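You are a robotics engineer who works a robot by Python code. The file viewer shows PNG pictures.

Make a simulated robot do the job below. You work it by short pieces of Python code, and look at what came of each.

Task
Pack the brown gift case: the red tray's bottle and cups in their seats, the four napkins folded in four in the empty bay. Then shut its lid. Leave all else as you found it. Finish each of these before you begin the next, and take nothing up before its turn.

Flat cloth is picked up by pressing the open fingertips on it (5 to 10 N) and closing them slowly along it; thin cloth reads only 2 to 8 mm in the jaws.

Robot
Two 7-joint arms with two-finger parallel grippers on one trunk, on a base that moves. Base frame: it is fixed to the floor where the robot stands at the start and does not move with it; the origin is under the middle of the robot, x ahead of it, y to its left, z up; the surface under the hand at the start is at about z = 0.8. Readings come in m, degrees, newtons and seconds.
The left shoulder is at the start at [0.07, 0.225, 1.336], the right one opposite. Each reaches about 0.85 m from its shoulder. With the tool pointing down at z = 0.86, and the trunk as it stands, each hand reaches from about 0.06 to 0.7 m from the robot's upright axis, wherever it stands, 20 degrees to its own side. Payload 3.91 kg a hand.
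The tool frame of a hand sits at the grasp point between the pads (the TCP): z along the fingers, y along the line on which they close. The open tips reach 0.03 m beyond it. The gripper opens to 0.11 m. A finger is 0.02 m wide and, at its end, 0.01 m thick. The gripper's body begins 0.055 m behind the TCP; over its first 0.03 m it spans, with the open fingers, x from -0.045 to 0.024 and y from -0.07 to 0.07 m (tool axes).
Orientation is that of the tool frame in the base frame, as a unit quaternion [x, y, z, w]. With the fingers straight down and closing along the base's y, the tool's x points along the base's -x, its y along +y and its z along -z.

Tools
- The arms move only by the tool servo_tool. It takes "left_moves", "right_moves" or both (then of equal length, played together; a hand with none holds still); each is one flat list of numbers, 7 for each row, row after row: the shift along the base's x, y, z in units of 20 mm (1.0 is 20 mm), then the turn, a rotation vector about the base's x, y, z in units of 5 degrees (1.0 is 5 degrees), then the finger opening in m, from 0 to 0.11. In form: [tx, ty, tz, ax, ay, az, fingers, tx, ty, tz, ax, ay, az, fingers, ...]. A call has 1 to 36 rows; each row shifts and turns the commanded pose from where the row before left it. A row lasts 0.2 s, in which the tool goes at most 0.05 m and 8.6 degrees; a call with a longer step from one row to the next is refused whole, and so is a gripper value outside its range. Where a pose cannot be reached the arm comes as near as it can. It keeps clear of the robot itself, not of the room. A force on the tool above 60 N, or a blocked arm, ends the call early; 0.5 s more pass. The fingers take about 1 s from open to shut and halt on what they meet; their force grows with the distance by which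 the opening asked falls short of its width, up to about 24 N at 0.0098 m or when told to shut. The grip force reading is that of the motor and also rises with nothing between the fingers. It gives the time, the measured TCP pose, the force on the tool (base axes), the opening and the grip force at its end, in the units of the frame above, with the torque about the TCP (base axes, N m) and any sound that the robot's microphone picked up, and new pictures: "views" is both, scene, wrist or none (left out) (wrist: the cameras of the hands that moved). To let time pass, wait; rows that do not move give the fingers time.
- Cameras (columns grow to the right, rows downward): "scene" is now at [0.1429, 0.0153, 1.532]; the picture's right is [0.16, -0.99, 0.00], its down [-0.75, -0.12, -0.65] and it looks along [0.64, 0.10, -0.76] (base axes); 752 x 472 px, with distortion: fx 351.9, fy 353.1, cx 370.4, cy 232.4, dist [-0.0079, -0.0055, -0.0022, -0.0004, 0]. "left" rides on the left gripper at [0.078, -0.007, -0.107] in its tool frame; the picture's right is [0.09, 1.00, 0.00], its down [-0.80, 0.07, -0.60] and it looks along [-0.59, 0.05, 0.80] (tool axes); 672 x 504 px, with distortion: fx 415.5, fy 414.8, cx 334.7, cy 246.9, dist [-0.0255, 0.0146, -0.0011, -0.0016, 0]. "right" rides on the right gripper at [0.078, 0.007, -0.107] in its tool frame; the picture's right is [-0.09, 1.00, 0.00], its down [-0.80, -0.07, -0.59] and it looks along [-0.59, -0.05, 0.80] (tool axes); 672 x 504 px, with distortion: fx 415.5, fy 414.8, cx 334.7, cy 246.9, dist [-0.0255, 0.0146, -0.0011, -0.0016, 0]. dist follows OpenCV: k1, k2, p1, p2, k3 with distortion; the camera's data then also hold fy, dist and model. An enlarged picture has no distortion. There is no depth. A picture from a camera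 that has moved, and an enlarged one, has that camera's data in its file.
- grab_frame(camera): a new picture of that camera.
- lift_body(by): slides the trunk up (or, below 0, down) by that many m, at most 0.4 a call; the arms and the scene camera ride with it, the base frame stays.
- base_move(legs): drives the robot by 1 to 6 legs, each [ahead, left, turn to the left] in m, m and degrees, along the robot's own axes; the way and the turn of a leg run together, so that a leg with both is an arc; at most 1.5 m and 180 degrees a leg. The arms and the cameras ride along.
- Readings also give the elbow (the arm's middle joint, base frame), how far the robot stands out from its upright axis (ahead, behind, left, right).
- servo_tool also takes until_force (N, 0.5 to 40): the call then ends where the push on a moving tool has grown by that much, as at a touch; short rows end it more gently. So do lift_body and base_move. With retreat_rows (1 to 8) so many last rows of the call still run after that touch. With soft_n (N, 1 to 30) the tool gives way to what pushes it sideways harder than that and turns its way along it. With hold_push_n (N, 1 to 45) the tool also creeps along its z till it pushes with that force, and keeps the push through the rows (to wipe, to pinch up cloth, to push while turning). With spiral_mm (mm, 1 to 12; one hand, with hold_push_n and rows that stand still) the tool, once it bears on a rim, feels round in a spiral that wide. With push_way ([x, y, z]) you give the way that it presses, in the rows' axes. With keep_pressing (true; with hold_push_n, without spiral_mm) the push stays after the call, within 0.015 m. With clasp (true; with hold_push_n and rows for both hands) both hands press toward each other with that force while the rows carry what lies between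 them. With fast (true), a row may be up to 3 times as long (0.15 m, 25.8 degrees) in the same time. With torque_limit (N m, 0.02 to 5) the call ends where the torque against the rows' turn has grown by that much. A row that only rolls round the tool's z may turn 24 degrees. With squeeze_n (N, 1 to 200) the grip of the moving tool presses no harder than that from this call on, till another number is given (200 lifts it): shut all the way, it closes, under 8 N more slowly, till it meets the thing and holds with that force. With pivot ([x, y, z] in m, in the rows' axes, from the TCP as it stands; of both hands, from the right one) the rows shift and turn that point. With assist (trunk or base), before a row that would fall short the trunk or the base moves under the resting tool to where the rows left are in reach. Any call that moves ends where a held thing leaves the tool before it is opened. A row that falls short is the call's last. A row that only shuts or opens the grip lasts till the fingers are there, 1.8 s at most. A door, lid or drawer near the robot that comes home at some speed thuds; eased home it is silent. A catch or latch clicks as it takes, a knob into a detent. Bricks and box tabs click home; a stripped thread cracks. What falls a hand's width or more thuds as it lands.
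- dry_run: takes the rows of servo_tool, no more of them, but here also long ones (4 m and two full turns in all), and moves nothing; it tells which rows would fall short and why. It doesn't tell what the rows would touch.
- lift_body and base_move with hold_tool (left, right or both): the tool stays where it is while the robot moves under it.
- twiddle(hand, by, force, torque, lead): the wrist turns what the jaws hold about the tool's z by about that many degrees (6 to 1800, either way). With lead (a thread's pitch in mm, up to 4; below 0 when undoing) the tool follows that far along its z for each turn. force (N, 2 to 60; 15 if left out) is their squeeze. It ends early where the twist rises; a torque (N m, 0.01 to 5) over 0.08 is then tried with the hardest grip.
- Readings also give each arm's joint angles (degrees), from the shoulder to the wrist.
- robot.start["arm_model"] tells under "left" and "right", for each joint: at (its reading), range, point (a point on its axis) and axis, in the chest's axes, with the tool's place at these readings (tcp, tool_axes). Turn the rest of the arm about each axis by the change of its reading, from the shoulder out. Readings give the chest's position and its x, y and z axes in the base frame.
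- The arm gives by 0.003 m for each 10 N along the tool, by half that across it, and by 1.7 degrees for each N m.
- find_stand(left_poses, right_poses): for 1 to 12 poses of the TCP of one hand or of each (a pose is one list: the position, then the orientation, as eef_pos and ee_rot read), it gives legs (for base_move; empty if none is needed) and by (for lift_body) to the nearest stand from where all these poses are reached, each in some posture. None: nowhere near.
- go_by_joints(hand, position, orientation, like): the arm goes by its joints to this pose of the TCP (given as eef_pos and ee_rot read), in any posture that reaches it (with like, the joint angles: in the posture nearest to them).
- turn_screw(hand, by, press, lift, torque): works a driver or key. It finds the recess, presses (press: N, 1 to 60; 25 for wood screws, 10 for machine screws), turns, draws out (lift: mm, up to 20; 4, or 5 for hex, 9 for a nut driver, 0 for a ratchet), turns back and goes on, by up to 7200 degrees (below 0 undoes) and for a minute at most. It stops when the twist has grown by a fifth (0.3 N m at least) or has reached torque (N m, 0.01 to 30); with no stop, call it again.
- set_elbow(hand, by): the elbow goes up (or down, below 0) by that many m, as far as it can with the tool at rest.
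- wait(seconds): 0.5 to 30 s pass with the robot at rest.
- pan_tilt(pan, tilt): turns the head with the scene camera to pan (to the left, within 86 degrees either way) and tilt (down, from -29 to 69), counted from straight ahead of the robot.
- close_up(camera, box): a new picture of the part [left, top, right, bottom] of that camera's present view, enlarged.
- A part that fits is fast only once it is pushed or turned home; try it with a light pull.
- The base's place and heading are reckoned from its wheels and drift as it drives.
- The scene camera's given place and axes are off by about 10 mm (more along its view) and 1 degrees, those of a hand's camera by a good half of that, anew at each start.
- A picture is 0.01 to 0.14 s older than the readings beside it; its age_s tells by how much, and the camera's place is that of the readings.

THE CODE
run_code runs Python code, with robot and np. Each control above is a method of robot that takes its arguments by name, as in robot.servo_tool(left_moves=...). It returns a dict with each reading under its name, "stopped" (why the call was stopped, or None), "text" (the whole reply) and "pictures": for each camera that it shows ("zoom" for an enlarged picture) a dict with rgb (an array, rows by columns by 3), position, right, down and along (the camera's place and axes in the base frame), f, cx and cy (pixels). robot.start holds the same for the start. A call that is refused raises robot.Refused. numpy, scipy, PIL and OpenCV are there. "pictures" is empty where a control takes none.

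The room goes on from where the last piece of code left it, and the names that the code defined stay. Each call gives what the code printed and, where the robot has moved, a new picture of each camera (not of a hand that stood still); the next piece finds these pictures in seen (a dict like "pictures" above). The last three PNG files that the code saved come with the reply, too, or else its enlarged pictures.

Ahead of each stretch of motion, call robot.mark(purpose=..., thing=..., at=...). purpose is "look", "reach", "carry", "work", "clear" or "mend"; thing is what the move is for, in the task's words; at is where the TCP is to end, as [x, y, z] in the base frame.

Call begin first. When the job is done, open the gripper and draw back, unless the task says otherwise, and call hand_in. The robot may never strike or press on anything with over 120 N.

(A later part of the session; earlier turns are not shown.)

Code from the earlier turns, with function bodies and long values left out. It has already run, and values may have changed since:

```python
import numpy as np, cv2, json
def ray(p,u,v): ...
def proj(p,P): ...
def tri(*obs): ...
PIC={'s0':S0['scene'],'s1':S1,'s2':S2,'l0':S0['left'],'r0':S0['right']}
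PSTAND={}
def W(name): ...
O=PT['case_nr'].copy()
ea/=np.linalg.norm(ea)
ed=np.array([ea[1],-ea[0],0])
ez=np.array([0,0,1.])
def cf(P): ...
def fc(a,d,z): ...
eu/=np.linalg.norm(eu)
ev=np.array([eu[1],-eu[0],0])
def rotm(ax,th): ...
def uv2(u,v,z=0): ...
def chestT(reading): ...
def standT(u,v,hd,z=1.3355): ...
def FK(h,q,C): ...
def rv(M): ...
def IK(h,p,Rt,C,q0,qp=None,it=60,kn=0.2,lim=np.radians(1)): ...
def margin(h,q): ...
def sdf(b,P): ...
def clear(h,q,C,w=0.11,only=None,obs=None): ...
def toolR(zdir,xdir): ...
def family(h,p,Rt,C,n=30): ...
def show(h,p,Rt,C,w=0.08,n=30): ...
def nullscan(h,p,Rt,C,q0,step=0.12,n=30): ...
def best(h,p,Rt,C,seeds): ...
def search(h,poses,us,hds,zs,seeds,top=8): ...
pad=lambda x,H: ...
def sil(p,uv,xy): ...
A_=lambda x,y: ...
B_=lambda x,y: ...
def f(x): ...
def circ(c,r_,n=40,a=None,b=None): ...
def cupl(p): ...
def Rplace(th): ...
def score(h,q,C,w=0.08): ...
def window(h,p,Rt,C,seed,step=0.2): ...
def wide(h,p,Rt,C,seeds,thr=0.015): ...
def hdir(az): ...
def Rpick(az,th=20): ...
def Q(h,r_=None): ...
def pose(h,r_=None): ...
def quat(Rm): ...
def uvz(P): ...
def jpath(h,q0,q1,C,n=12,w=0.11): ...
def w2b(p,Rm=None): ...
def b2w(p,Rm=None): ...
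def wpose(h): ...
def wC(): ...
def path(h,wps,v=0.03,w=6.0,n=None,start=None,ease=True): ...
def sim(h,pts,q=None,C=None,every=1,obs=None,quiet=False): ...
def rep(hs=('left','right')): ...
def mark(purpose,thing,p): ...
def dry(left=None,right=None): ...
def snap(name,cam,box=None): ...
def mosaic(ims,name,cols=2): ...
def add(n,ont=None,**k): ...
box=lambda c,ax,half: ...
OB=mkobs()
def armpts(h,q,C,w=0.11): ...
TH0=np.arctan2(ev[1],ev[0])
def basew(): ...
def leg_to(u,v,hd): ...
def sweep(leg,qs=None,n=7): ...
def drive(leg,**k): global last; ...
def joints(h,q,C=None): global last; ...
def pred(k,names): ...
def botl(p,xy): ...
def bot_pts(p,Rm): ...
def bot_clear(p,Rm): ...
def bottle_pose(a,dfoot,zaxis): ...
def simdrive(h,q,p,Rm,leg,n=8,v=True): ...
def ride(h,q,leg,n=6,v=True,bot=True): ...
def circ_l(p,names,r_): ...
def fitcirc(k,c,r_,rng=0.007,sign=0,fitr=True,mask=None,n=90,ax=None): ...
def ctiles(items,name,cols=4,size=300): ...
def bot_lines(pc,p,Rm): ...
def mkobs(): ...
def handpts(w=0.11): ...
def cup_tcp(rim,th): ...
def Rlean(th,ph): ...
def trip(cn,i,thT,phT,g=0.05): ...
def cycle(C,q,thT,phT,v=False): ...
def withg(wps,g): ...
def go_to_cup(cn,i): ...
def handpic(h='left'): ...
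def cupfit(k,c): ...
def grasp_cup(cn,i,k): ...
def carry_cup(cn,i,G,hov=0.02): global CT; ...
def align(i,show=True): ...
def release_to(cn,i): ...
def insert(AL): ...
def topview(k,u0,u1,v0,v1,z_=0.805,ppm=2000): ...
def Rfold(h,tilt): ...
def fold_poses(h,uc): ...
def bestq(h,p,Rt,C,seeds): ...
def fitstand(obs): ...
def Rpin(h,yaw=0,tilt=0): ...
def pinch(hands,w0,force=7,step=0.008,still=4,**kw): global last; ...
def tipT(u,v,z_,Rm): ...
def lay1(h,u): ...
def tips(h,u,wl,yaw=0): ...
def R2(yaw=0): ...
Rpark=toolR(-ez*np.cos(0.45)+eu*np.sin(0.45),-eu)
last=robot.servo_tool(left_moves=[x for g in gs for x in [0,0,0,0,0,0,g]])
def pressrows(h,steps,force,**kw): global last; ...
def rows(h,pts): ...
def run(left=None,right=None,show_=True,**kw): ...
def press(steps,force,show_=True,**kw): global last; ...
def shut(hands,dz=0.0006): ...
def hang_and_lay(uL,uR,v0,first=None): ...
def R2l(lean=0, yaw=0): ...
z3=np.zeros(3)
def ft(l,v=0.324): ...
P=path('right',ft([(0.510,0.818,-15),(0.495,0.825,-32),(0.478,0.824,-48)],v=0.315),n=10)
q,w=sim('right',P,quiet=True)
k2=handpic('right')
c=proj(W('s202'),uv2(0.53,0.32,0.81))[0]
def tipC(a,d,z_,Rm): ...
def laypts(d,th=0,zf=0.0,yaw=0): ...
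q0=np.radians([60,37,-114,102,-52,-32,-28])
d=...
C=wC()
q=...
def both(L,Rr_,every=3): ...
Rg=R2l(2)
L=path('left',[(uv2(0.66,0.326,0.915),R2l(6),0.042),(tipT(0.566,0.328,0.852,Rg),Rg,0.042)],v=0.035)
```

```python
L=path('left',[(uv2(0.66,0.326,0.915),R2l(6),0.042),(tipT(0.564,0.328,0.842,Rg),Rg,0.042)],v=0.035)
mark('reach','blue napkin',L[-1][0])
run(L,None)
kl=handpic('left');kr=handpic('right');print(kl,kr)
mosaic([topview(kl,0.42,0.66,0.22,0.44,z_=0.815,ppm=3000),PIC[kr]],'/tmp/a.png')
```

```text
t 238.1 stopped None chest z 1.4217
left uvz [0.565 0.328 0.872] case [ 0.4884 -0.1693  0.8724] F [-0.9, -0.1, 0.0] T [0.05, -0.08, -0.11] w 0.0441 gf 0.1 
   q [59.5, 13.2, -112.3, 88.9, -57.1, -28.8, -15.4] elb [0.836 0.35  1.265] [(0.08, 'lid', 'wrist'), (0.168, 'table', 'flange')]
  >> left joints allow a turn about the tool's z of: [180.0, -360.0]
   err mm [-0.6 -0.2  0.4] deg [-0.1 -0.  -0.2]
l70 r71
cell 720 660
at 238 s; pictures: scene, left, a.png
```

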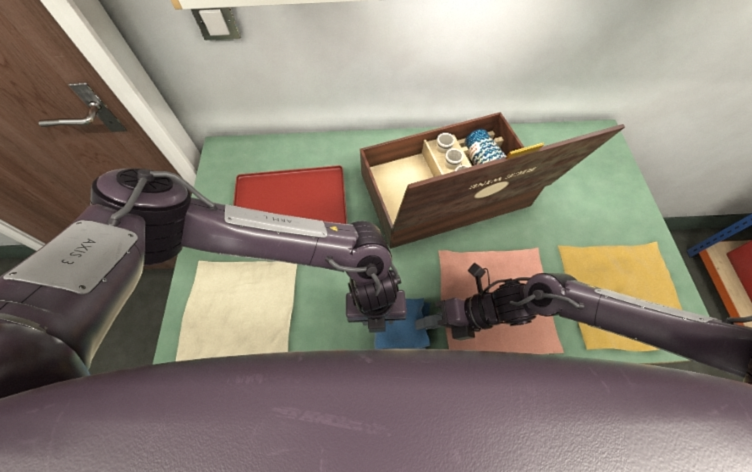

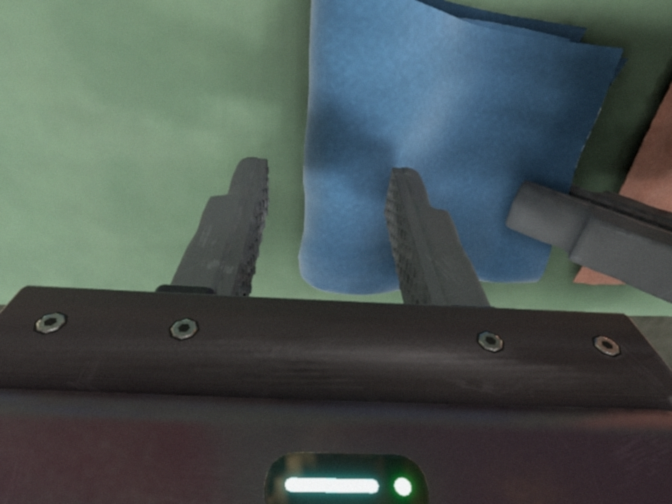

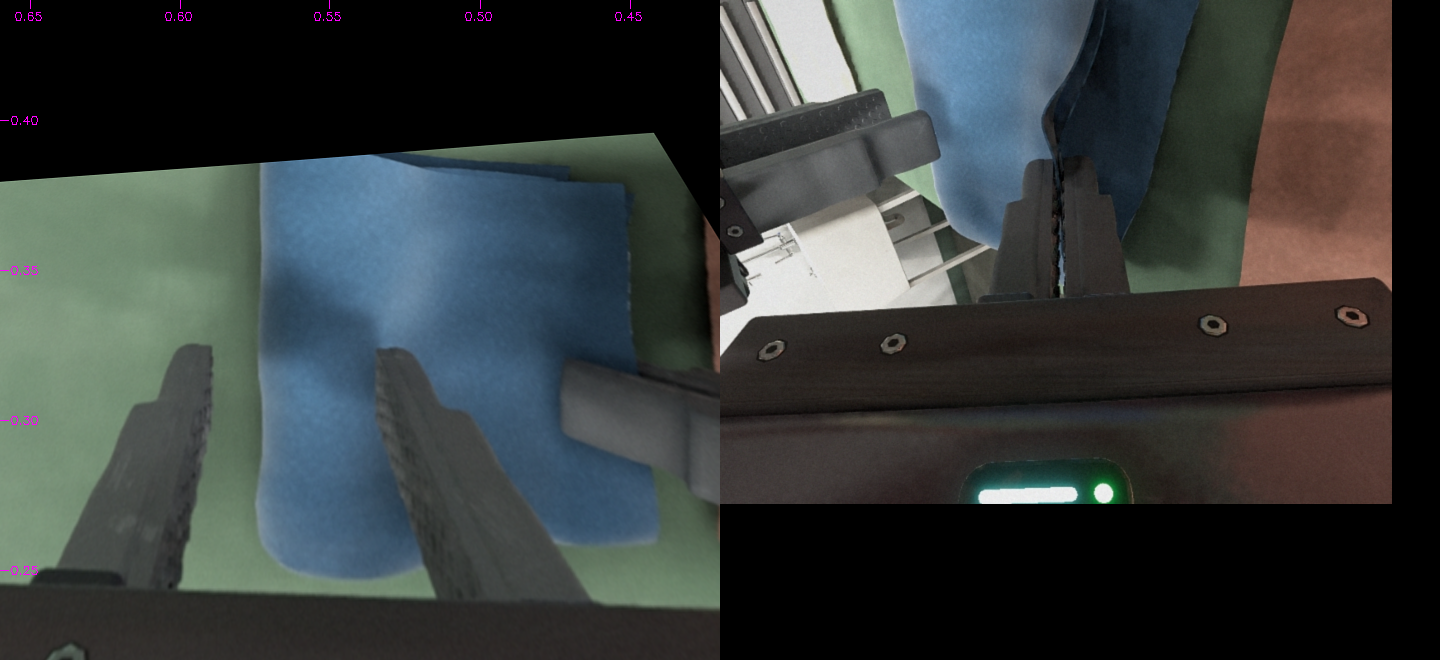

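```python
Rg=R2l(1.5)
L=path('left',[(tipT(0.565,0.326,0.8085,Rg),Rg,0.044)],n=4)
run(L,None,show_=False)
mark('work','blue napkin',uv2(0.55,0.326,0.833))
st=[(z3,0.044)]*3+[(-0.0025*eu,float(g)) for g in np.linspace(0.039,0.014,6)]+[(z3,0.014)]
press({'left':st},6)
k1=handpic('left')
shut(['left'])
kl=handpic('left');kr=handpic('right');print(kl,kr)
mosaic([PIC[k1],PIC[kr]],'/tmp/a.png')
```

```text
t 241.7 stopped None chest z 1.4218
left uvz [0.552 0.326 0.833] case [ 0.4762 -0.1741  0.8326] F [1.4, 2.2, 5.8] T [0.19, 0.02, 0.04] w 0.0147 gf 2.4 
   q [55.2, 8.2, -114.0, 78.8, -52.8, -28.2, -19.4] elb [0.811 0.339 1.244] [(0.082, 'lid', 'wrist'), (0.128, 'table', 'flange')]
  >> left joints allow a turn about the tool's z of: [180.0, -350.0]
t 243.3 stopped None chest z 1.4217
left uvz [0.551 0.326 0.833] case [ 0.4753 -0.1741  0.8333] F [-0.3, -1.1, -1.1] T [-0.08, -0.02, 0.08] w 0.0032 gf 24.2 
   q [55.2, 8.2, -113.8, 78.9, -53.0, -28.1, -19.3] elb [0.811 0.34  1.244] [(0.08, 'lid', 'wrist'), (0.129, 'table', 'flange')]
  >> left joints allow a turn about the tool's z of: [180.0, -350.0]
   err mm [-0.1 -0.9  0.1] deg [ 0.   0.1 -0. ]
l73 r74
cell 672 504
at 243 s; pictures: scene, left, a.png
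```

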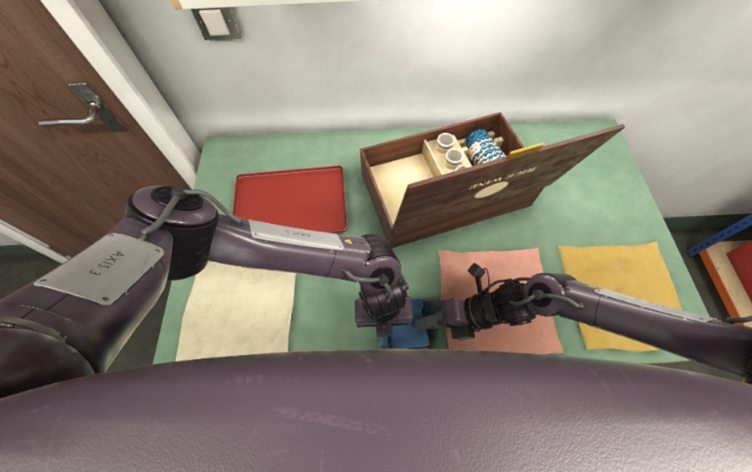

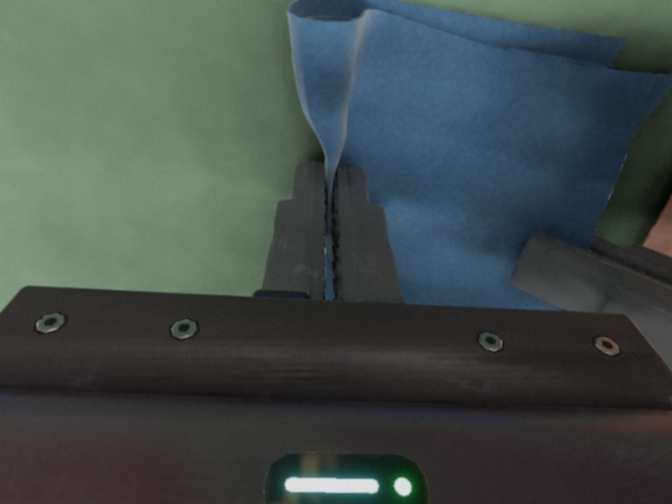

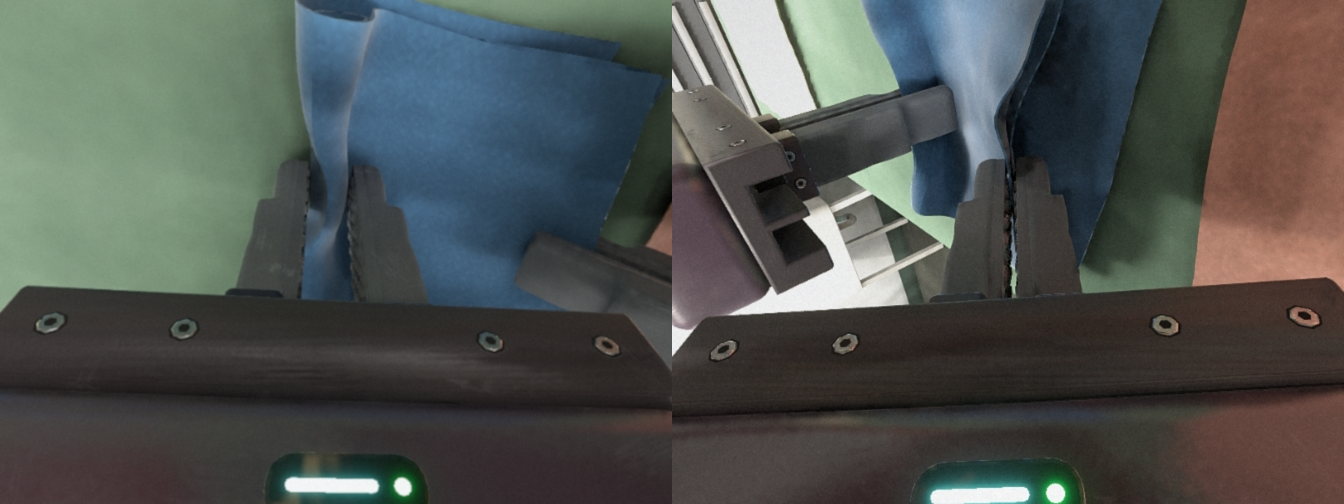

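```python
pr,Rr=wpose('right');upn=Rr[:,1]*np.sign(Rr[2,1])
Rr_=[(pr+0.005*upn,Rr,0.014),(pr+0.009*upn,Rr,0.02)]
Rr_+=path('right',[(pr+0.009*upn-0.035*eu+0.012*ez,Rr,0.022),(uv2(0.36,0.315,0.91),R2l(-35,-30),0.03),(uv2(0.33,0.31,0.94),Rpark,0.045)],start=Rr_[-1],w=7.5)
pl,Rl=wpose('left')
L=[(pl,Rl,0.0)]*6+path('left',ft([(0.553,0.85,12),(0.565,0.905,30),(0.58,0.945,42)],v=0.328),n=len(Rr_)-6)
print(len(L),len(Rr_),both(L,Rr_));d=dry(L,Rr_);print(d);assert d.startswith('every')
mark('carry','blue napkin',L[-1][0])
run(L,Rr_)
kl=handpic('left');kr=handpic('right');snap('s202','scene');print(kl,kr)
c=proj(W('s202'),uv2(0.56,0.33,0.9))[0];snap('z1','scene',[c[0]-70,c[1]-55,c[0]+70,c[1]+40])
mosaic([PIC['z1']],'/tmp/a.png',cols=1)
```

```text
0 gap 0.037 e 0.0 0.0 L (-0.001, 'table', 'hand') R (0.013, 'table', 'hand')
3 gap 0.05 e 0.0 0.0 L (-0.001, 'table', 'hand') R (0.024, 'table', 'hand')
6 gap 0.088 e 0.0 0.0 L (0.006, 'table', 'hand') R (0.055, 'table', 'hand')
9 gap 0.14 e 0.0 0.0 L (0.048, 'table', 'hand') R (0.074, 'table', 'hand')
12 gap 0.182 e 0.0 0.0 L (0.079, 'table', 'hand') R (0.088, 'table', 'hand')
15 gap 0.205 e 0.0 0.0 L (0.111, 'table', 'hand') R (0.1, 'table', 'hand')
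18 gap 0.226 e 0.0 0.0 L (0.136, 'table', 'hand') R (0.106, 'table', 'hand')
19 19 0.03034982653064295
every row is in reach
t 248.0 stopped None chest z 1.4213
left uvz [0.601 0.328 0.967] case [ 0.5236 -0.1589  0.9671] F [-0.8, -2.8, -1.3] T [0.24, -0.05, 0.01] w 0.0032 gf 23.7 
   q [61.1, 52.2, -113.6, 114.5, -17.4, -6.4, -45.9] elb [1.015 0.276 1.319] [(0.192, 'lid', 'flange'), (0.227, 'table', 'flange')]
right uvz [0.331 0.31  0.941] case [ 0.2682 -0.2497  0.9409] F [-0.2, 1.8, 0.8] T [-0.21, -0.13, -0.12] w 0.0441 gf 0.0 
   q [17.2, 72.1, -58.5, 111.6, -47.6, -6.1, 19.0] elb [0.065 0.109 1.321] [(0.174, 'lid', 'wrist'), (0.174, 'tab', 'wrist')]
  >> left joints allow a turn about the tool's z of: [140.0, -230.0]
  >> right joints allow a turn about the tool's z of: [160.0, -190.0]
   err mm [ 0.5  1.2 -0.2] deg [0.1 0.2 0.1]
   err mm [0.1 0.9 0.9] deg [-0.1  0.  -0.1]
l75 r76
cell 752 472
at 248 s; pictures: scene, right, left, a.png
```

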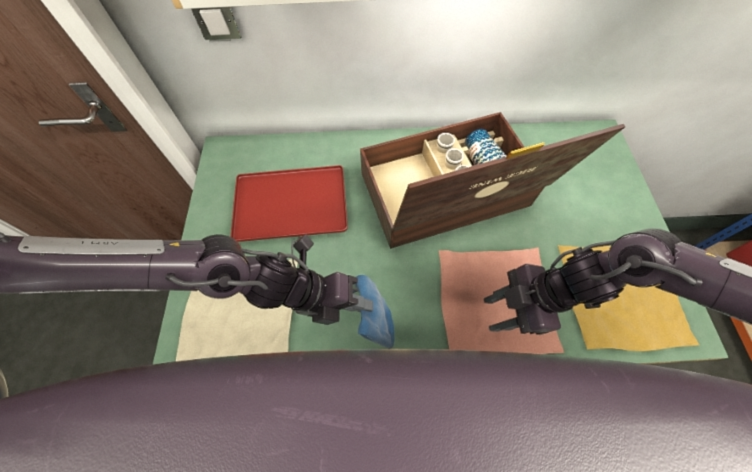

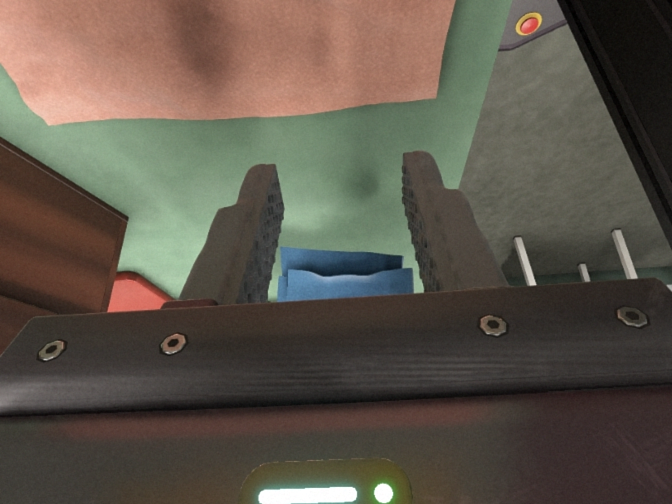

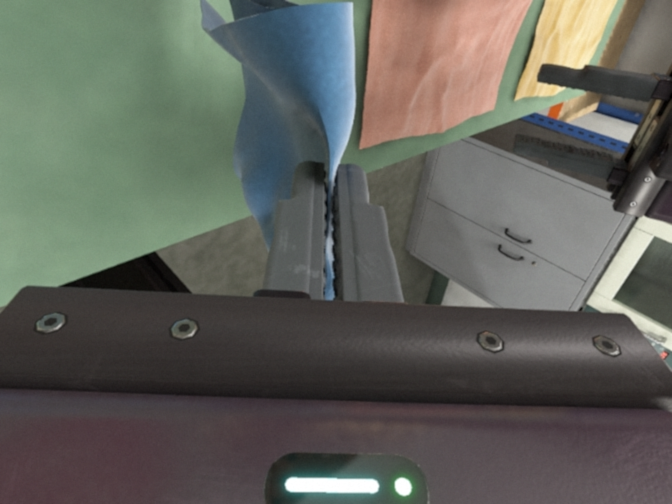

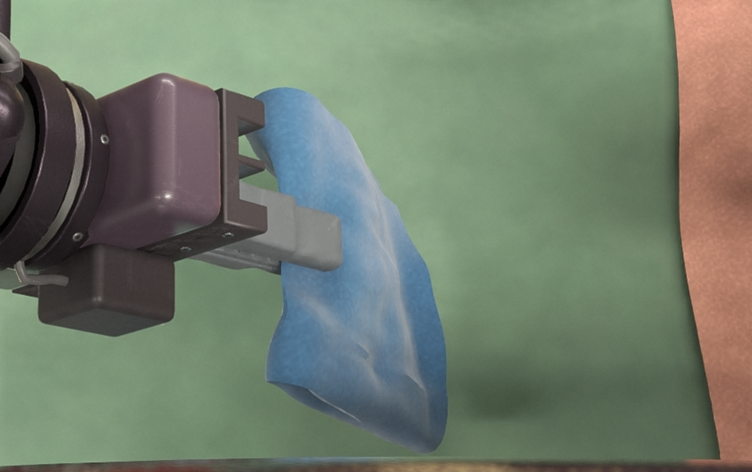

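```python
snap('z2','right',[260,220,440,320]);snap('z4','left',[150,0,420,260])
mosaic([PIC['z2'],PIC['z4']],'/tmp/a.png')
A=W('r76')
for n,(x,y) in [('far1',(281,247)),('near1',(402,256)),('near4',(413,268)),('far4',(288,270))]:
    o,d=ray(A,x,y)
    print(n,[uvz(o+d*(uu-o@eu)/(d@eu)) for uu in (0.55,0.57,0.59)])
print(uvz(tri((A,413,268),(W('z1'),432,450))[0]),tri((A,413,268),(W('z1'),432,450))[1])
print(uvz(tri((A,281,247),(W('l75'),203,27))[0]),tri((A,281,247),(W('l75'),203,27))[1])
```

```text
cell 672 506
far1 [array([0.55 , 0.378, 0.831]), array([0.57 , 0.382, 0.82 ]), array([0.59 , 0.387, 0.81 ])]
near1 [array([0.55 , 0.27 , 0.849]), array([0.57 , 0.268, 0.839]), array([0.59 , 0.266, 0.83 ])]
near4 [array([0.55 , 0.262, 0.861]), array([0.57 , 0.259, 0.852]), array([0.59 , 0.257, 0.843])]
far4 [array([0.55 , 0.371, 0.855]), array([0.57 , 0.375, 0.845]), array([0.59 , 0.379, 0.836])]
[0.539 0.264 0.866] [0.0006, 0.0006]
[0.564 0.371 0.826] [0.0097, 0.0097]
at 248 s; pictures: a.png
```

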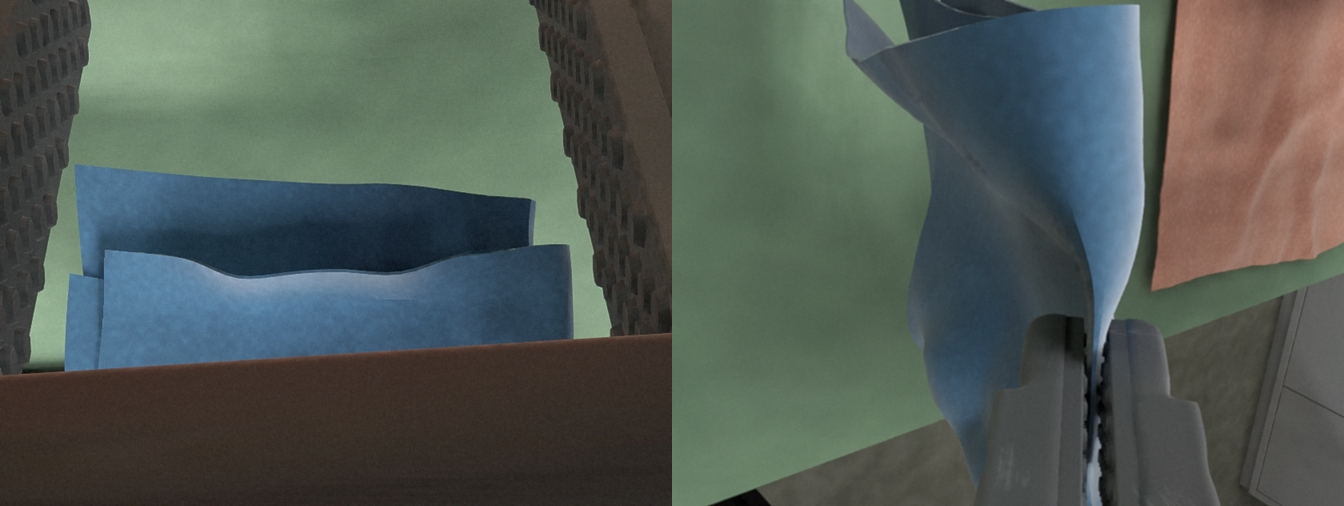

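```python
def fcT(l,d,th=0): return [(tipC(a,d,z_,Rlean(th,ph)),Rlean(th,ph),0.0) for a,z_,ph in l]
dB=0.086
car=[(tipT(0.61,0.42,1.02,R2l(40,5)),R2l(40,5),0.0),(tipC(0.455,0.03,1.048,Rlean(0,36)),Rlean(0,36),0.0)]+fcT([(0.35,1.048,32),(0.262,1.02,28),(0.247,0.985,27)],dB)
L=path('left',car,v=0.03)
q,w=sim('left',L,every=2);print(len(L),w,dry(L))
lay=fcT([(0.262,0.949,25),(0.295,0.932,24),(0.325,0.902,22),(0.345,0.864,20)],dB)
L2=path('left',lay,start=L[-1],v=0.015)
q,w=sim('left',L2,q=q,every=2);print(len(L2),w,dry(L+L2))
print([cf(p[0]+0.03*p[1][:,2]).round(3) for p in L])
```

```text
0 [0.605 0.336 0.976] [  63   53 -113  114  -19   -5  -44] e0.000 elb [1.016 0.275 1.326] (0.187, 'lid', 'flange') (0.145, 'table', 'hand')
2 [0.617 0.373 1.012] [  68   56 -110  116  -25   -3  -39] e0.000 elb [1.025 0.275 1.348] (0.178, 'lid', 'flange') (0.129, 'lid', 'hand')
4 [0.629 0.415 1.042] [  73   56 -107  114  -30    1  -34] e0.000 elb [1.027 0.278 1.365] (0.174, 'lid', 'flange') (0.106, 'lid', 'hand')
6 [0.626 0.467 1.061] [  77   53 -104  109  -35    2  -27] e0.000 elb [1.013 0.297 1.373] (0.139, 'shelf', 'wrist') (0.087, 'lid', 'hand')
8 [0.605 0.52  1.072] [  79   44 -102  100  -38    1  -21] e0.000 elb [0.981 0.327 1.375] (0.095, 'shelf', 'wrist') (0.072, 'lid', 'hand')
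10 [0.572 0.564 1.073] [  80   34 -101   88  -41    4  -19] e0.000 elb [0.934 0.358 1.376] (0.056, 'shelf', 'wrist') (0.079, 'lid', 'hand')
12 [0.527 0.601 1.073] [  81   21 -101   73  -44    8  -19] e0.000 elb [0.873 0.382 1.376] (0.024, 'shelf', 'wrist') (0.083, 'lid', 'hand')
14 [0.473 0.62  1.067] [  82    7 -102   57  -46   10  -18] e0.000 elb [0.802 0.392 1.374] (0.013, 'shelf', 'wrist') (0.083, 'lid', 'hand')
16 [0.427 0.631 1.044] [  79   -8 -107   36  -46   17  -20] e0.000 elb [0.72  0.381 1.362] (0.025, 'shelf', 'wrist') (0.077, 'lid', 'hand')
18 [0.414 0.635 1.012] [  74  -21 -118   14  -43   28  -20] e0.000 elb [0.658 0.35  1.336] (0.059, 'shelf', 'wrist') (0.07, 'lid', 'hand')
19 (0.013, 'shelf', 'wrist') every row is in reach
0 [0.415 0.635 1.005] [  73  -22 -122   13  -40   31  -17] e0.000 elb [0.656 0.347 1.332] (0.068, 'shelf', 'wrist') (0.069, 'lid', 'hand')
2 [0.424 0.632 0.981] [  71  -22 -133   13  -33   35   -7] e0.000 elb [0.658 0.344 1.321] (0.063, 'lid', 'fore') (0.064, 'lid', 'hand')
4 [0.444 0.627 0.967] [  72  -17 -125   20  -37   28  -14] e0.000 elb [0.68  0.356 1.323] (0.067, 'lid', 'fore') (0.061, 'lid', 'hand')
6 [0.468 0.62  0.952] [  72  -11 -121   28  -38   23  -17] e0.000 elb [0.708 0.366 1.323] (0.073, 'lid', 'fore') (0.058, 'lid', 'hand')
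8 [0.486 0.615 0.932] [  70  -10 -122   28  -37   22  -18] e0.000 elb [0.715 0.365 1.314] (0.07, 'lid', 'fore') (0.044, 'wl', 'hand')
10 [0.499 0.611 0.908] [  67  -12 -125   23  -36   24  -18] e0.000 elb [0.707 0.356 1.298] (0.063, 'lid', 'fore') (0.022, 'wl', 'hand')
12 [0.506 0.609 0.892] [  63  -15 -130   14  -34   29  -17] e0.000 elb [0.691 0.341 1.283] (0.055, 'lid', 'fore') (0.012, 'wl', 'hand')
13 (0.012, 'wl', 'hand') every row is in reach
[array([ 0.505, -0.156,  0.954]), array([ 0.507, -0.138,  0.971]), array([ 0.508, -0.116,  0.99 ]), array([ 0.508, -0.094,  1.006]), array([ 0.507, -0.071,  1.019]), array([ 0.503, -0.047,  1.029]), array([ 0.492, -0.02 ,  1.038]), array([0.476, 0.006, 1.045]), array([0.458, 0.027, 1.048]), array([0.438, 0.044, 1.048]), array([0.415, 0.06 , 1.048]), array([0.389, 0.074, 1.048]), array([0.363, 0.084, 1.048]), array([0.336, 0.087, 1.047]), array([0.306, 0.087, 1.041]), array([0.279, 0.086, 1.031]), array([0.26 , 0.086, 1.017]), array([0.25 , 0.086, 0.997]), array([0.247, 0.086, 0.985])]
at 248 s; pictures: scene
```

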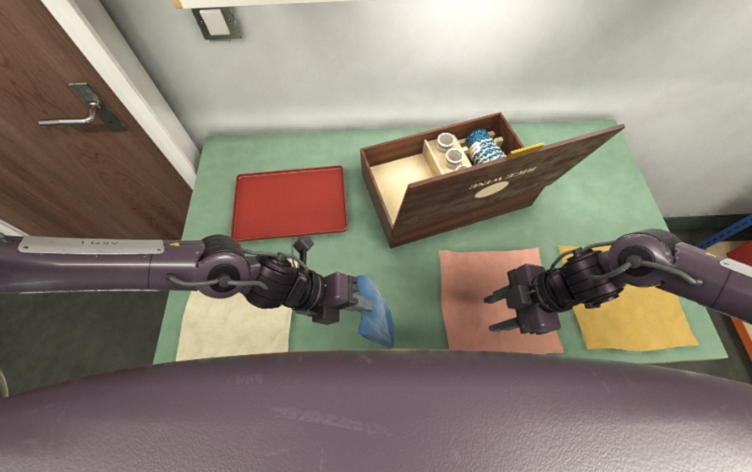

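```python
def carry_lay(dB,th,zf=0.0,start=None,first=None,hang=0.0):
    car=(first or [])+[(tipC(0.455,min(0.03,dB),1.045+hang,Rlean(th,50)),Rlean(th,50),0.0)]+fcT([(0.36,1.043+hang,48),(0.275,1.012+zf/2+hang,38),(0.25,0.982+zf+hang,31)],dB,th)
    L=path('left',car,v=0.03,start=start)
    lay=fcT([(0.263,0.949+zf+hang,28),(0.295,0.932+zf+hang,26),(0.325,0.902+zf+hang/2,24),(0.343,0.864+zf,22)],dB,th)
    return L,path('left',lay,start=L[-1],v=0.015)
def simq(h,pts,q,C):
    out=[];wa=(9,);wh=(9,);em=0
    for p,Rm,g in pts:
        q,e=IK(h,p,Rm,C,q,it=15);out.append(np.degrees(q));em=max(em,e);wa=min(wa,clear(h,q,C,g,'arm')[0]);wh=min(wh,clear(h,q,C,g,'hand')[0])
    out=np.array(out);return q,round(em,3),wa,wh,out.min(0).round().astype(int),out.max(0).round().astype(int)
C0=wC()
for dz in (0,-0.06):
    for th in (0,4,8):
        L,L2=carry_lay(0.086,th,first=[(tipT(0.61,0.42,1.015,R2l(47,5)),R2l(47,5),0.0)])
        print(dz,th,simq('left',L+L2,Q('left'),(C0[0]+dz*ez,C0[1]))[1:])
```

```text
0 0 (np.float64(0.0), (0.059, 'shelf', 'wrist'), (0.011, 'wl', 'hand'), array([  62,  -18, -122,   12,  -41,   -4,  -45]), array([  76,   59, -100,  115,  -18,   26,  -20]))
0 4 (np.float64(0.0), (0.053, 'lid', 'flange'), (0.011, 'wl', 'hand'), array([  62,  -12, -114,   28,  -39,   -4,  -45]), array([  75,   59, -100,  115,  -18,   13,  -20]))
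0 8 (np.float64(0.0), (0.041, 'lid', 'flange'), (0.011, 'wl', 'hand'), array([  62,   -8, -113,   36,  -38,   -4,  -45]), array([ 74,  59, -99, 115, -17,   7, -20]))
-0.06 0 (np.float64(0.0), (0.06, 'shelf', 'wrist'), (0.011, 'wl', 'hand'), array([  69,   -8, -114,   37,  -44,   -5,  -39]), array([ 82,  63, -98, 123, -25,  18, -16]))
-0.06 4 (np.float64(0.0), (0.053, 'lid', 'flange'), (0.011, 'wl', 'hand'), array([  69,   -5, -112,   44,  -43,   -5,  -39]), array([ 82,  63, -98, 123, -25,   9, -15]))
-0.06 8 (np.float64(0.0), (0.041, 'lid', 'flange'), (0.011, 'wl', 'hand'), array([  69,   -3, -110,   49,  -43,   -5,  -39]), array([ 81,  63, -98, 123, -24,   7, -14]))
at 248 s; pictures: none, as the robot has not moved
```

```python
L,L2=carry_lay(0.086,6,first=[(tipT(0.61,0.42,1.015,R2l(47,5)),R2l(47,5),0.0)])
d=dry(L);print(d);assert d.startswith('every')
mark('carry','blue napkin',L2[-1][0])
run(L,None)
kl=handpic('left');snap('s202','scene');print(kl)
c=proj(W('s202'),fc(0.3,0.1,0.92))[0];snap('z1','scene',[c[0]-70,c[1]-50,c[0]+70,c[1]+40])
mosaic([PIC['z1']],'/tmp/a.png',cols=1)
```

```text
every row is in reach
t 252.8 stopped None chest z 1.4219
left uvz [0.417 0.631 1.008] case [0.2639 0.0824 1.008 ] F [-2.7, -2.5, -1.2] T [0.23, -0.28, 0.21] w 0.0032 gf 24.0 
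   q [73.7, -5.0, -103.2, 42.5, -39.0, 3.7, -21.2] elb [0.739 0.379 1.334] [(0.066, 'lid', 'flange'), (0.072, 'shelf', 'wrist')]
  >> left joints allow a turn about the tool's z of: [190.0, -230.0]
   err mm [-0.6 -1.4  0.4] deg [-0.1 -0.  -0.2]
l77
cell 752 472
at 253 s; pictures: scene, left, a.png
```

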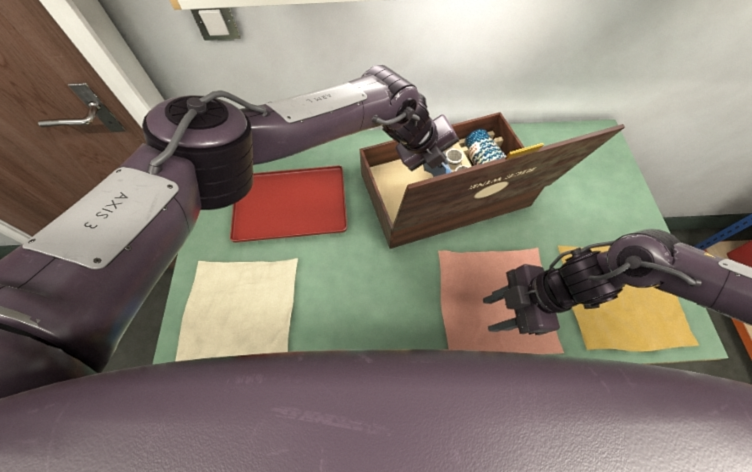

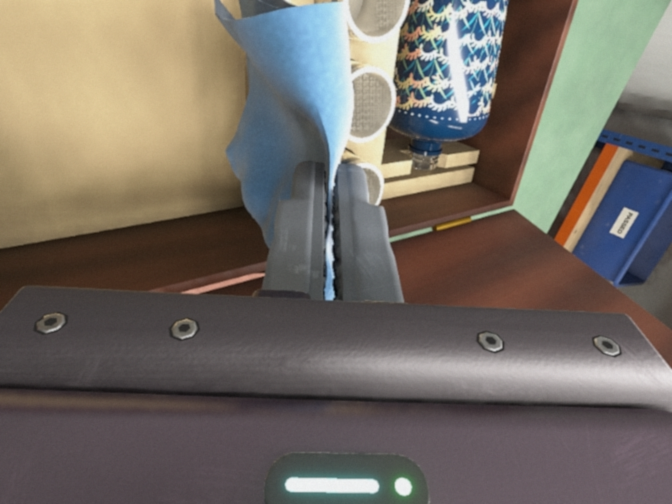

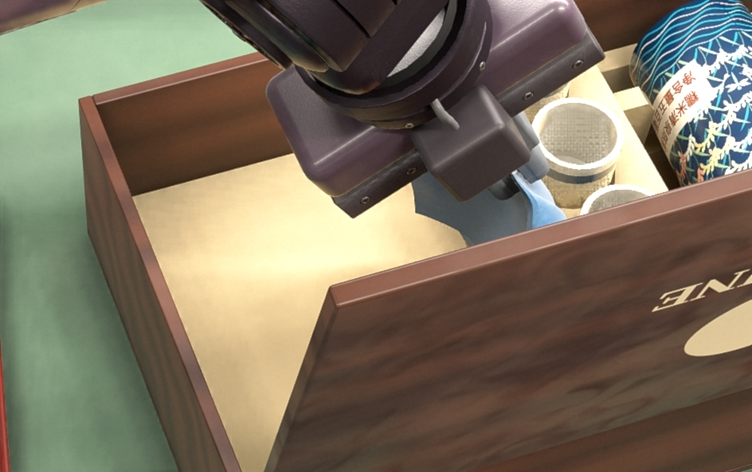

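```python
L2=path('left',fcT([(0.263,0.949,28),(0.295,0.932,26),(0.325,0.902,24),(0.343,0.864,22)],0.086,6),v=0.015)
print(simq('left',L2,Q('left'),wC())[1:]);d=dry(L2);print(d);assert d.startswith('every')
run(L2,None)
kl=handpic('left');snap('s202','scene');print(kl)
c=proj(W('s202'),fc(0.3,0.1,0.86))[0];snap('z1','scene',[c[0]-70,c[1]-50,c[0]+70,c[1]+40])
mosaic([PIC['z1']],'/tmp/a.png',cols=1)
```

```text
(np.float64(0.0), (0.047, 'lid', 'flange'), (0.011, 'wl', 'hand'), array([  64,   -9, -111,   33,  -39,    3,  -27]), array([  73,   -1, -104,   42,  -36,    7,  -22]))
every row is in reach
t 256.1 stopped None chest z 1.4219
left uvz [0.504 0.606 0.892] case [0.3542 0.0827 0.8916] F [-0.6, -1.6, -1.0] T [0.14, -0.18, 0.01] w 0.0032 gf 24.2 
   q [64.3, -2.7, -109.9, 36.3, -36.1, 3.5, -27.3] elb [0.752 0.362 1.286] [(0.043, 'lid', 'flange'), (0.071, 'wl', 'flange')]
  >> left joints allow a turn about the tool's z of: [180.0, -260.0]
   err mm [-0.1  0.1 -0.1] deg [-0.1 -0.3  0. ]
l78
cell 752 472
at 256 s; pictures: scene, left, a.png
```

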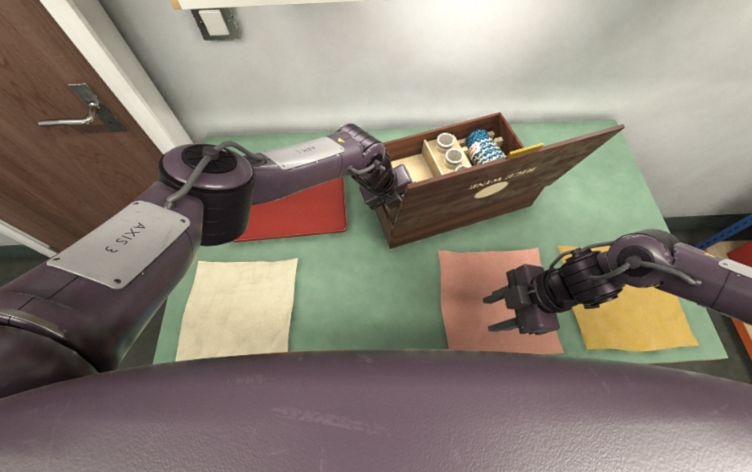

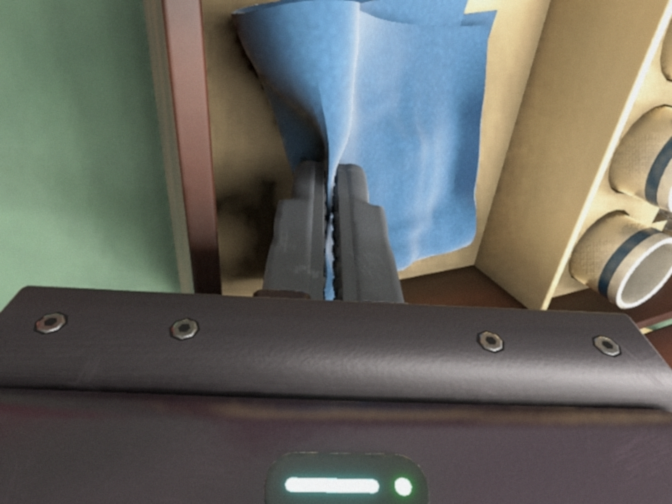

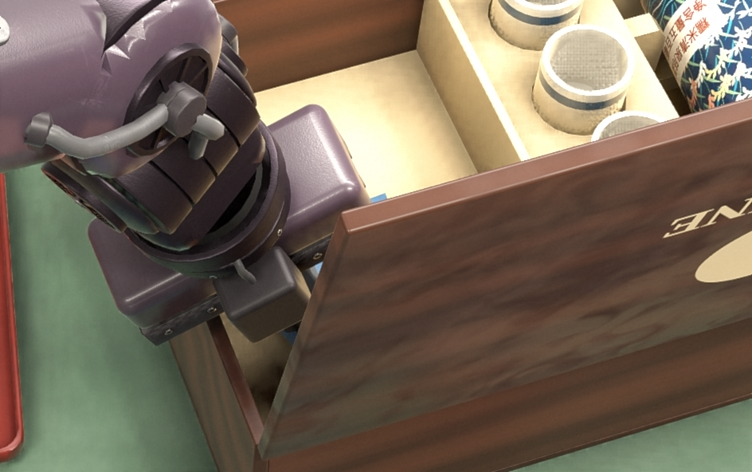

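```python
pl,Rl=wpose('left');ry=Rl[:,1]*np.sign(-Rl[:,1]@ea)
L=[(pl+0.002*ry,Rl,0.014),(pl+0.004*ry,Rl,0.02)]
L+=path('left',[(pl+0.004*ry-0.04*Rl[:,2],Rl,0.022),(pl+0.004*ry-0.085*Rl[:,2],Rlean(6,25),0.03)],start=L[-1],v=0.02)
print(simq('left',L,Q('left'),wC())[1:]);d=dry(L);print(d);assert d.startswith('every')
mark('clear','blue napkin',L[-1][0])
run(L,None)
kl=handpic('left');print(kl)
def caseview(k,a0=0.2,a1=0.42,d0=-0.01,d1=0.26,z_=0.835,ppm=2500):
    p=W(k);A_,D_=np.meshgrid(np.linspace(a1,a0,int((a1-a0)*ppm)),np.linspace(d1,d0,int((d1-d0)*ppm)))
    P=O+A_.reshape(-1,1)*ea+D_.reshape(-1,1)*ed;P[:,2]=z_;uv=proj(p,P).astype(np.float32);uv[((P-p['position'])@p['along'])<0.02]=-10
    o=cv2.remap(np.ascontiguousarray(p['rgb']),uv[:,0].reshape(A_.shape),uv[:,1].reshape(A_.shape),cv2.INTER_CUBIC)
    for u in np.arange(np.ceil(a0/0.05)*0.05,a1,0.05):
        x=int((a1-u)*ppm);cv2.line(o,(x,0),(x,8),(255,0,255),1);cv2.putText(o,'%.2f'%u,(x-16,20),0,0.4,(255,0,255),1)
    for v in np.arange(np.ceil(d0/0.05)*0.05,d1,0.05):
        y=int((d1-v)*ppm);cv2.line(o,(0,y),(8,y),(255,0,255),1);cv2.putText(o,'%.2f'%v,(10,y+4),0,0.4,(255,0,255),1)
    return o
mosaic([caseview(kl)],'/tmp/a.png',cols=1)
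```

```text
(np.float64(0.0), (0.046, 'lid', 'flange'), (0.005, 'wl', 'hand'), array([  64,   -5, -110,   32,  -40,   -4,  -28]), array([  72,   14, -105,   65,  -36,    6,  -22]))
every row is in reach
t 258.5 stopped None chest z 1.421
left uvz [0.529 0.59  0.972] case [0.3827 0.0732 0.9718] F [-1.7, -1.6, -1.6] T [0.14, -0.28, 0.11] w 0.029 gf 0.1 
   q [74.1, 14.6, -106.8, 67.0, -39.4, -4.0, -19.5] elb [0.841 0.381 1.335] [(0.06, 'lid', 'flange'), (0.105, 'shelf', 'fore')]
  >> left joints allow a turn about the tool's z of: [180.0, -280.0]
   err mm [-0.1  0.5  0.4] deg [ 0.2 -0.   0.1]
l79
cell 549 675
at 258 s; pictures: scene, left, a.png
```

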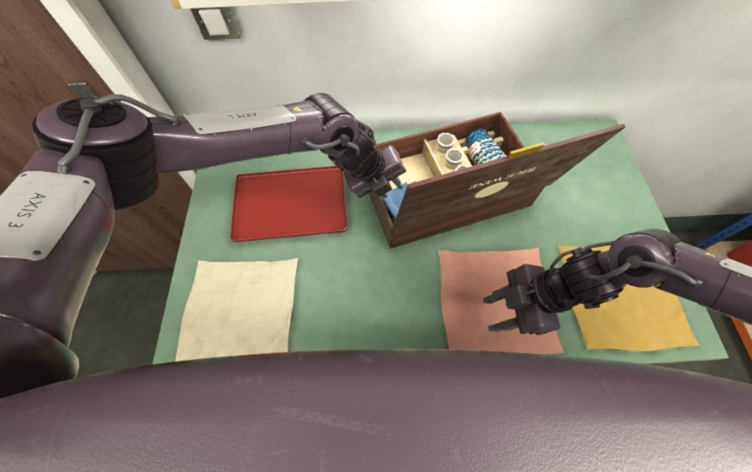

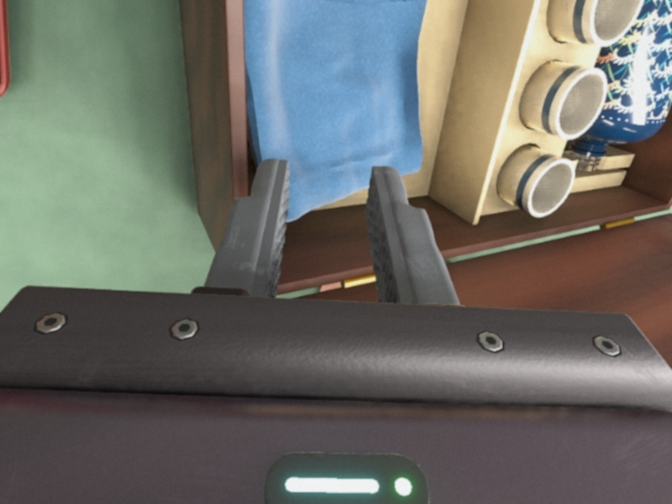

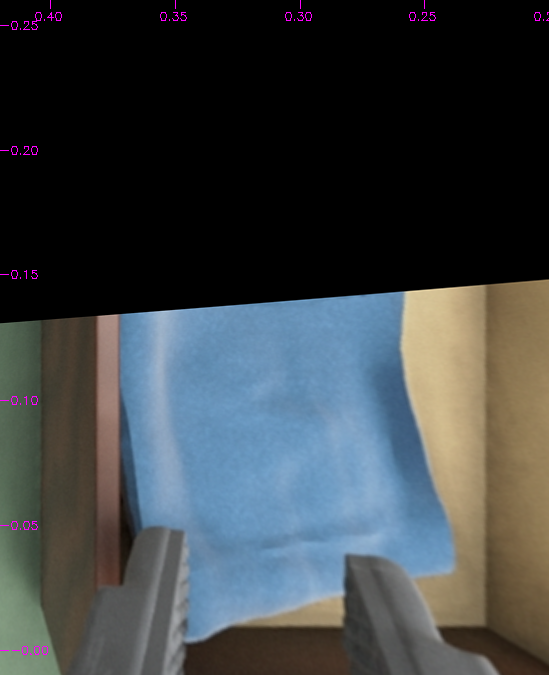

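```python
def relpose(p,Rm,u,v,hd):
    # pose that, ridden to stand (u,v,hd), becomes (p,Rm)
    pb,t=basew();th=TH0+np.radians(hd)-t;Rz=rotm([0,0,1],-th)
    pb=np.array([pb[0],pb[1],0.0]);return pb+Rz@(p-uv2(u,v,0)),Rz@Rm
ST=(0.893,0.02,0)
tl=relpose(uv2(0.985,0.375,0.875),Rpin('left'),*ST);tr=relpose(uv2(0.783,0.375,0.875),Rpin('right'),*ST)
print(uvz(tl[0]),uvz(tr[0]))
L=path('left',[(uv2(0.62,0.54,0.985),R2l(22,30),0.035),(uv2(0.675,0.44,0.94),R2l(8,65),0.038),(tl[0],tl[1],0.038)],v=0.03)
Rr_=path('right',[(uv2(0.41,0.345,0.915),rotm(ev,0)@Rpin('right',0,0),0.038),(tr[0],tr[1],0.038)],n=len(L))
print(len(L),both(L,Rr_,2));print(dry(L,Rr_));print(simq('left',L,Q('left'),wC())[1:],simq('right',Rr_,Q('right'),wC())[1:])
print(last['text'][-900:])
```

```text
[0.652 0.38  0.875] [0.45  0.371 0.875]
0 gap 0.269 e 0.0 0.0 L (0.028, 'wl', 'hand') R (0.107, 'table', 'hand')
2 gap 0.275 e 0.0 0.0 L (0.057, 'wl', 'hand') R (0.105, 'table', 'hand')
4 gap 0.271 e 0.0 0.0 L (0.083, 'lid', 'hand') R (0.101, 'table', 'hand')
6 gap 0.25 e 0.0 0.0 L (0.104, 'lid', 'hand') R (0.094, 'table', 'hand')
8 gap 0.221 e 0.0 0.0 L (0.116, 'lid', 'hand') R (0.084, 'tab', 'wrist')
10 gap 0.184 e 0.0 0.0 L (0.103, 'table', 'hand') R (0.062, 'lid', 'wrist')
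12 gap 0.148 e 0.0 0.0 L (0.078, 'table', 'hand') R (0.048, 'lid', 'wrist')
14 gap 0.116 e 0.0 0.0 L (0.048, 'table', 'hand') R (0.04, 'lid', 'wrist')
15 gap 0.11 e 0.0 0.0 L (0.041, 'table', 'hand') R (0.038, 'lid', 'wrist')
16 0.10999887703343081
every row is in reach
(np.float64(0.0), (0.068, 'lid', 'flange'), (0.028, 'wl', 'hand'), array([  56,   17, -107,   69,  -60,  -29,  -19]), array([  75,   39, -102,   98,  -40,   -4,   56])) (np.float64(0.0), (0.038, 'lid', 'wrist'), (0.041, 'table', 'hand'), array([ 18,  31, -69,  88, -76, -46,  20]), array([ 33,  71, -58, 112, -49,  -8,  44]))
: [0.975, -0.043, 0.039, 0.217]
left_wrist_force: [-1.7, -1.6, -1.6]
left_wrist_torque: [0.14, -0.28, 0.11]
left_width: 0.029
left_grip_force: 0.1
left_joint angles: [74.1, 14.6, -106.8, 67.0, -39.4, -4.0, -19.5]
left_elbow: [0.672, 0.634, 1.335]
right_eef_pos: [0.4133, 0.1884, 0.9409]
right_ee_rot: [-0.543, 0.81, 0.124, 0.185]
right_wrist_force: [0.0, 1.7, 1.1]
right_wrist_torque: [-0.31, -0.02, 0.05]
right_width: 0.0441
right_grip_force: 0.1
right_joint angles: [17.1, 72.2, -58.5, 111.9, -47.5, -6.3, 19.1]
right_elbow: [0.126, 0.018, 1.321]
left joints allow a turn about the tool's z of: [180.0, -280.0]
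trunk travel left (down, up): [-0.917, 0.023]
robot x, y, heading: [0.2375, 0.5225, -24.5]
stands out: [0.64, 0.26, 0.36, 0.58]
chest position: [0.2387, 0.5197, 1.421]
chest axes: [[0.9097, -0.4153, -0.0038], [0.4153, 0.9097, 0.0014], [0.0029, -0.0029, 1.0]]
head pan, tilt: [-0.1, 62.0]
at 258 s; pictures: scene
```

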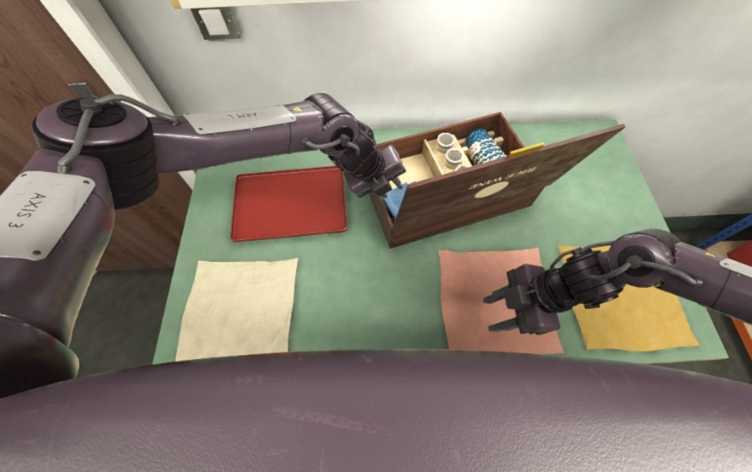

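```python
print([l for l in robot.start['text'].split('\n') if 'stands' in l])
print([k for k in robot.start.keys()])
print([(k,PSTAND[k]) for k in PIC])
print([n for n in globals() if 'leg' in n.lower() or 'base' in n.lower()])
mosaic([PIC['l49'],PIC['r50'],PIC['l52'],PIC['r66']],'/tmp/a.png')
```

```text
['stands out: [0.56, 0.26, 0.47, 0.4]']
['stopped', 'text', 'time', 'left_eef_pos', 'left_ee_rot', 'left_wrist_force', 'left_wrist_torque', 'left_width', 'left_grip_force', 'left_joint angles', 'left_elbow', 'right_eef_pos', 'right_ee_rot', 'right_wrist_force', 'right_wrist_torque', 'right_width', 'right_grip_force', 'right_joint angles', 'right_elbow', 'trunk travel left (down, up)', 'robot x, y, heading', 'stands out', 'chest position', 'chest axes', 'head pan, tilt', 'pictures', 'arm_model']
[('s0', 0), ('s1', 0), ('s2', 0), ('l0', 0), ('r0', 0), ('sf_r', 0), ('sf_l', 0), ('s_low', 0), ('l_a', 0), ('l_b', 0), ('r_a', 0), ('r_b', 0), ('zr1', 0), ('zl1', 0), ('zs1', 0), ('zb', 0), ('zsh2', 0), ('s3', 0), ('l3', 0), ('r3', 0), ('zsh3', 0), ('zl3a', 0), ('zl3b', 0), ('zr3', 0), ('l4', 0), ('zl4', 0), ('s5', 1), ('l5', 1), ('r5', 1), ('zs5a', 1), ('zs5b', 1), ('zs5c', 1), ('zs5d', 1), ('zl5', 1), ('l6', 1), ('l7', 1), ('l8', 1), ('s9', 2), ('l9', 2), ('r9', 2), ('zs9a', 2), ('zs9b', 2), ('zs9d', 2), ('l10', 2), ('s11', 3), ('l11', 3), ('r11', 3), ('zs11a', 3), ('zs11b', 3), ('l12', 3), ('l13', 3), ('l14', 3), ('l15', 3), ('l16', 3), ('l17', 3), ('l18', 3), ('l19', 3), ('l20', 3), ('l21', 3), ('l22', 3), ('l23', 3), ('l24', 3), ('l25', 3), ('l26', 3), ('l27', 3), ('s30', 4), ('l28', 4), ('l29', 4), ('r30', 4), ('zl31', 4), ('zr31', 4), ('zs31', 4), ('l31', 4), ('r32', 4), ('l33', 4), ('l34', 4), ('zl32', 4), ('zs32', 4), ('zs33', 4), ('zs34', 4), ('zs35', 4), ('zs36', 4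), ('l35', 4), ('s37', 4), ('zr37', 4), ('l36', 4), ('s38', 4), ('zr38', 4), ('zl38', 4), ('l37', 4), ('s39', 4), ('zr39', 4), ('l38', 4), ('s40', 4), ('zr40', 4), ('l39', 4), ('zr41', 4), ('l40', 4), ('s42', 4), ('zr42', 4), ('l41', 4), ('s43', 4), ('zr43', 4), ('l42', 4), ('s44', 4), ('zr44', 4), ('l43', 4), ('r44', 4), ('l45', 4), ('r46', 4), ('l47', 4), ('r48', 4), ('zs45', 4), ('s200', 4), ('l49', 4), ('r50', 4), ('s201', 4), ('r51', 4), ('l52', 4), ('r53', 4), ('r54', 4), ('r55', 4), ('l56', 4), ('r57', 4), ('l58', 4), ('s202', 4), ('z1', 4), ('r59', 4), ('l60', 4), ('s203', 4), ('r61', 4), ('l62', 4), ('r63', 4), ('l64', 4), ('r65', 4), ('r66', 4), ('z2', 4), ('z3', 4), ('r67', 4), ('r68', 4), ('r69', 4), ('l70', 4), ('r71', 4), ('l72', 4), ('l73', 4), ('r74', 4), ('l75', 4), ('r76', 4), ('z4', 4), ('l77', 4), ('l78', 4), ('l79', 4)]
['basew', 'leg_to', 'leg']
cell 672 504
at 258 s; pictures: a.png
```

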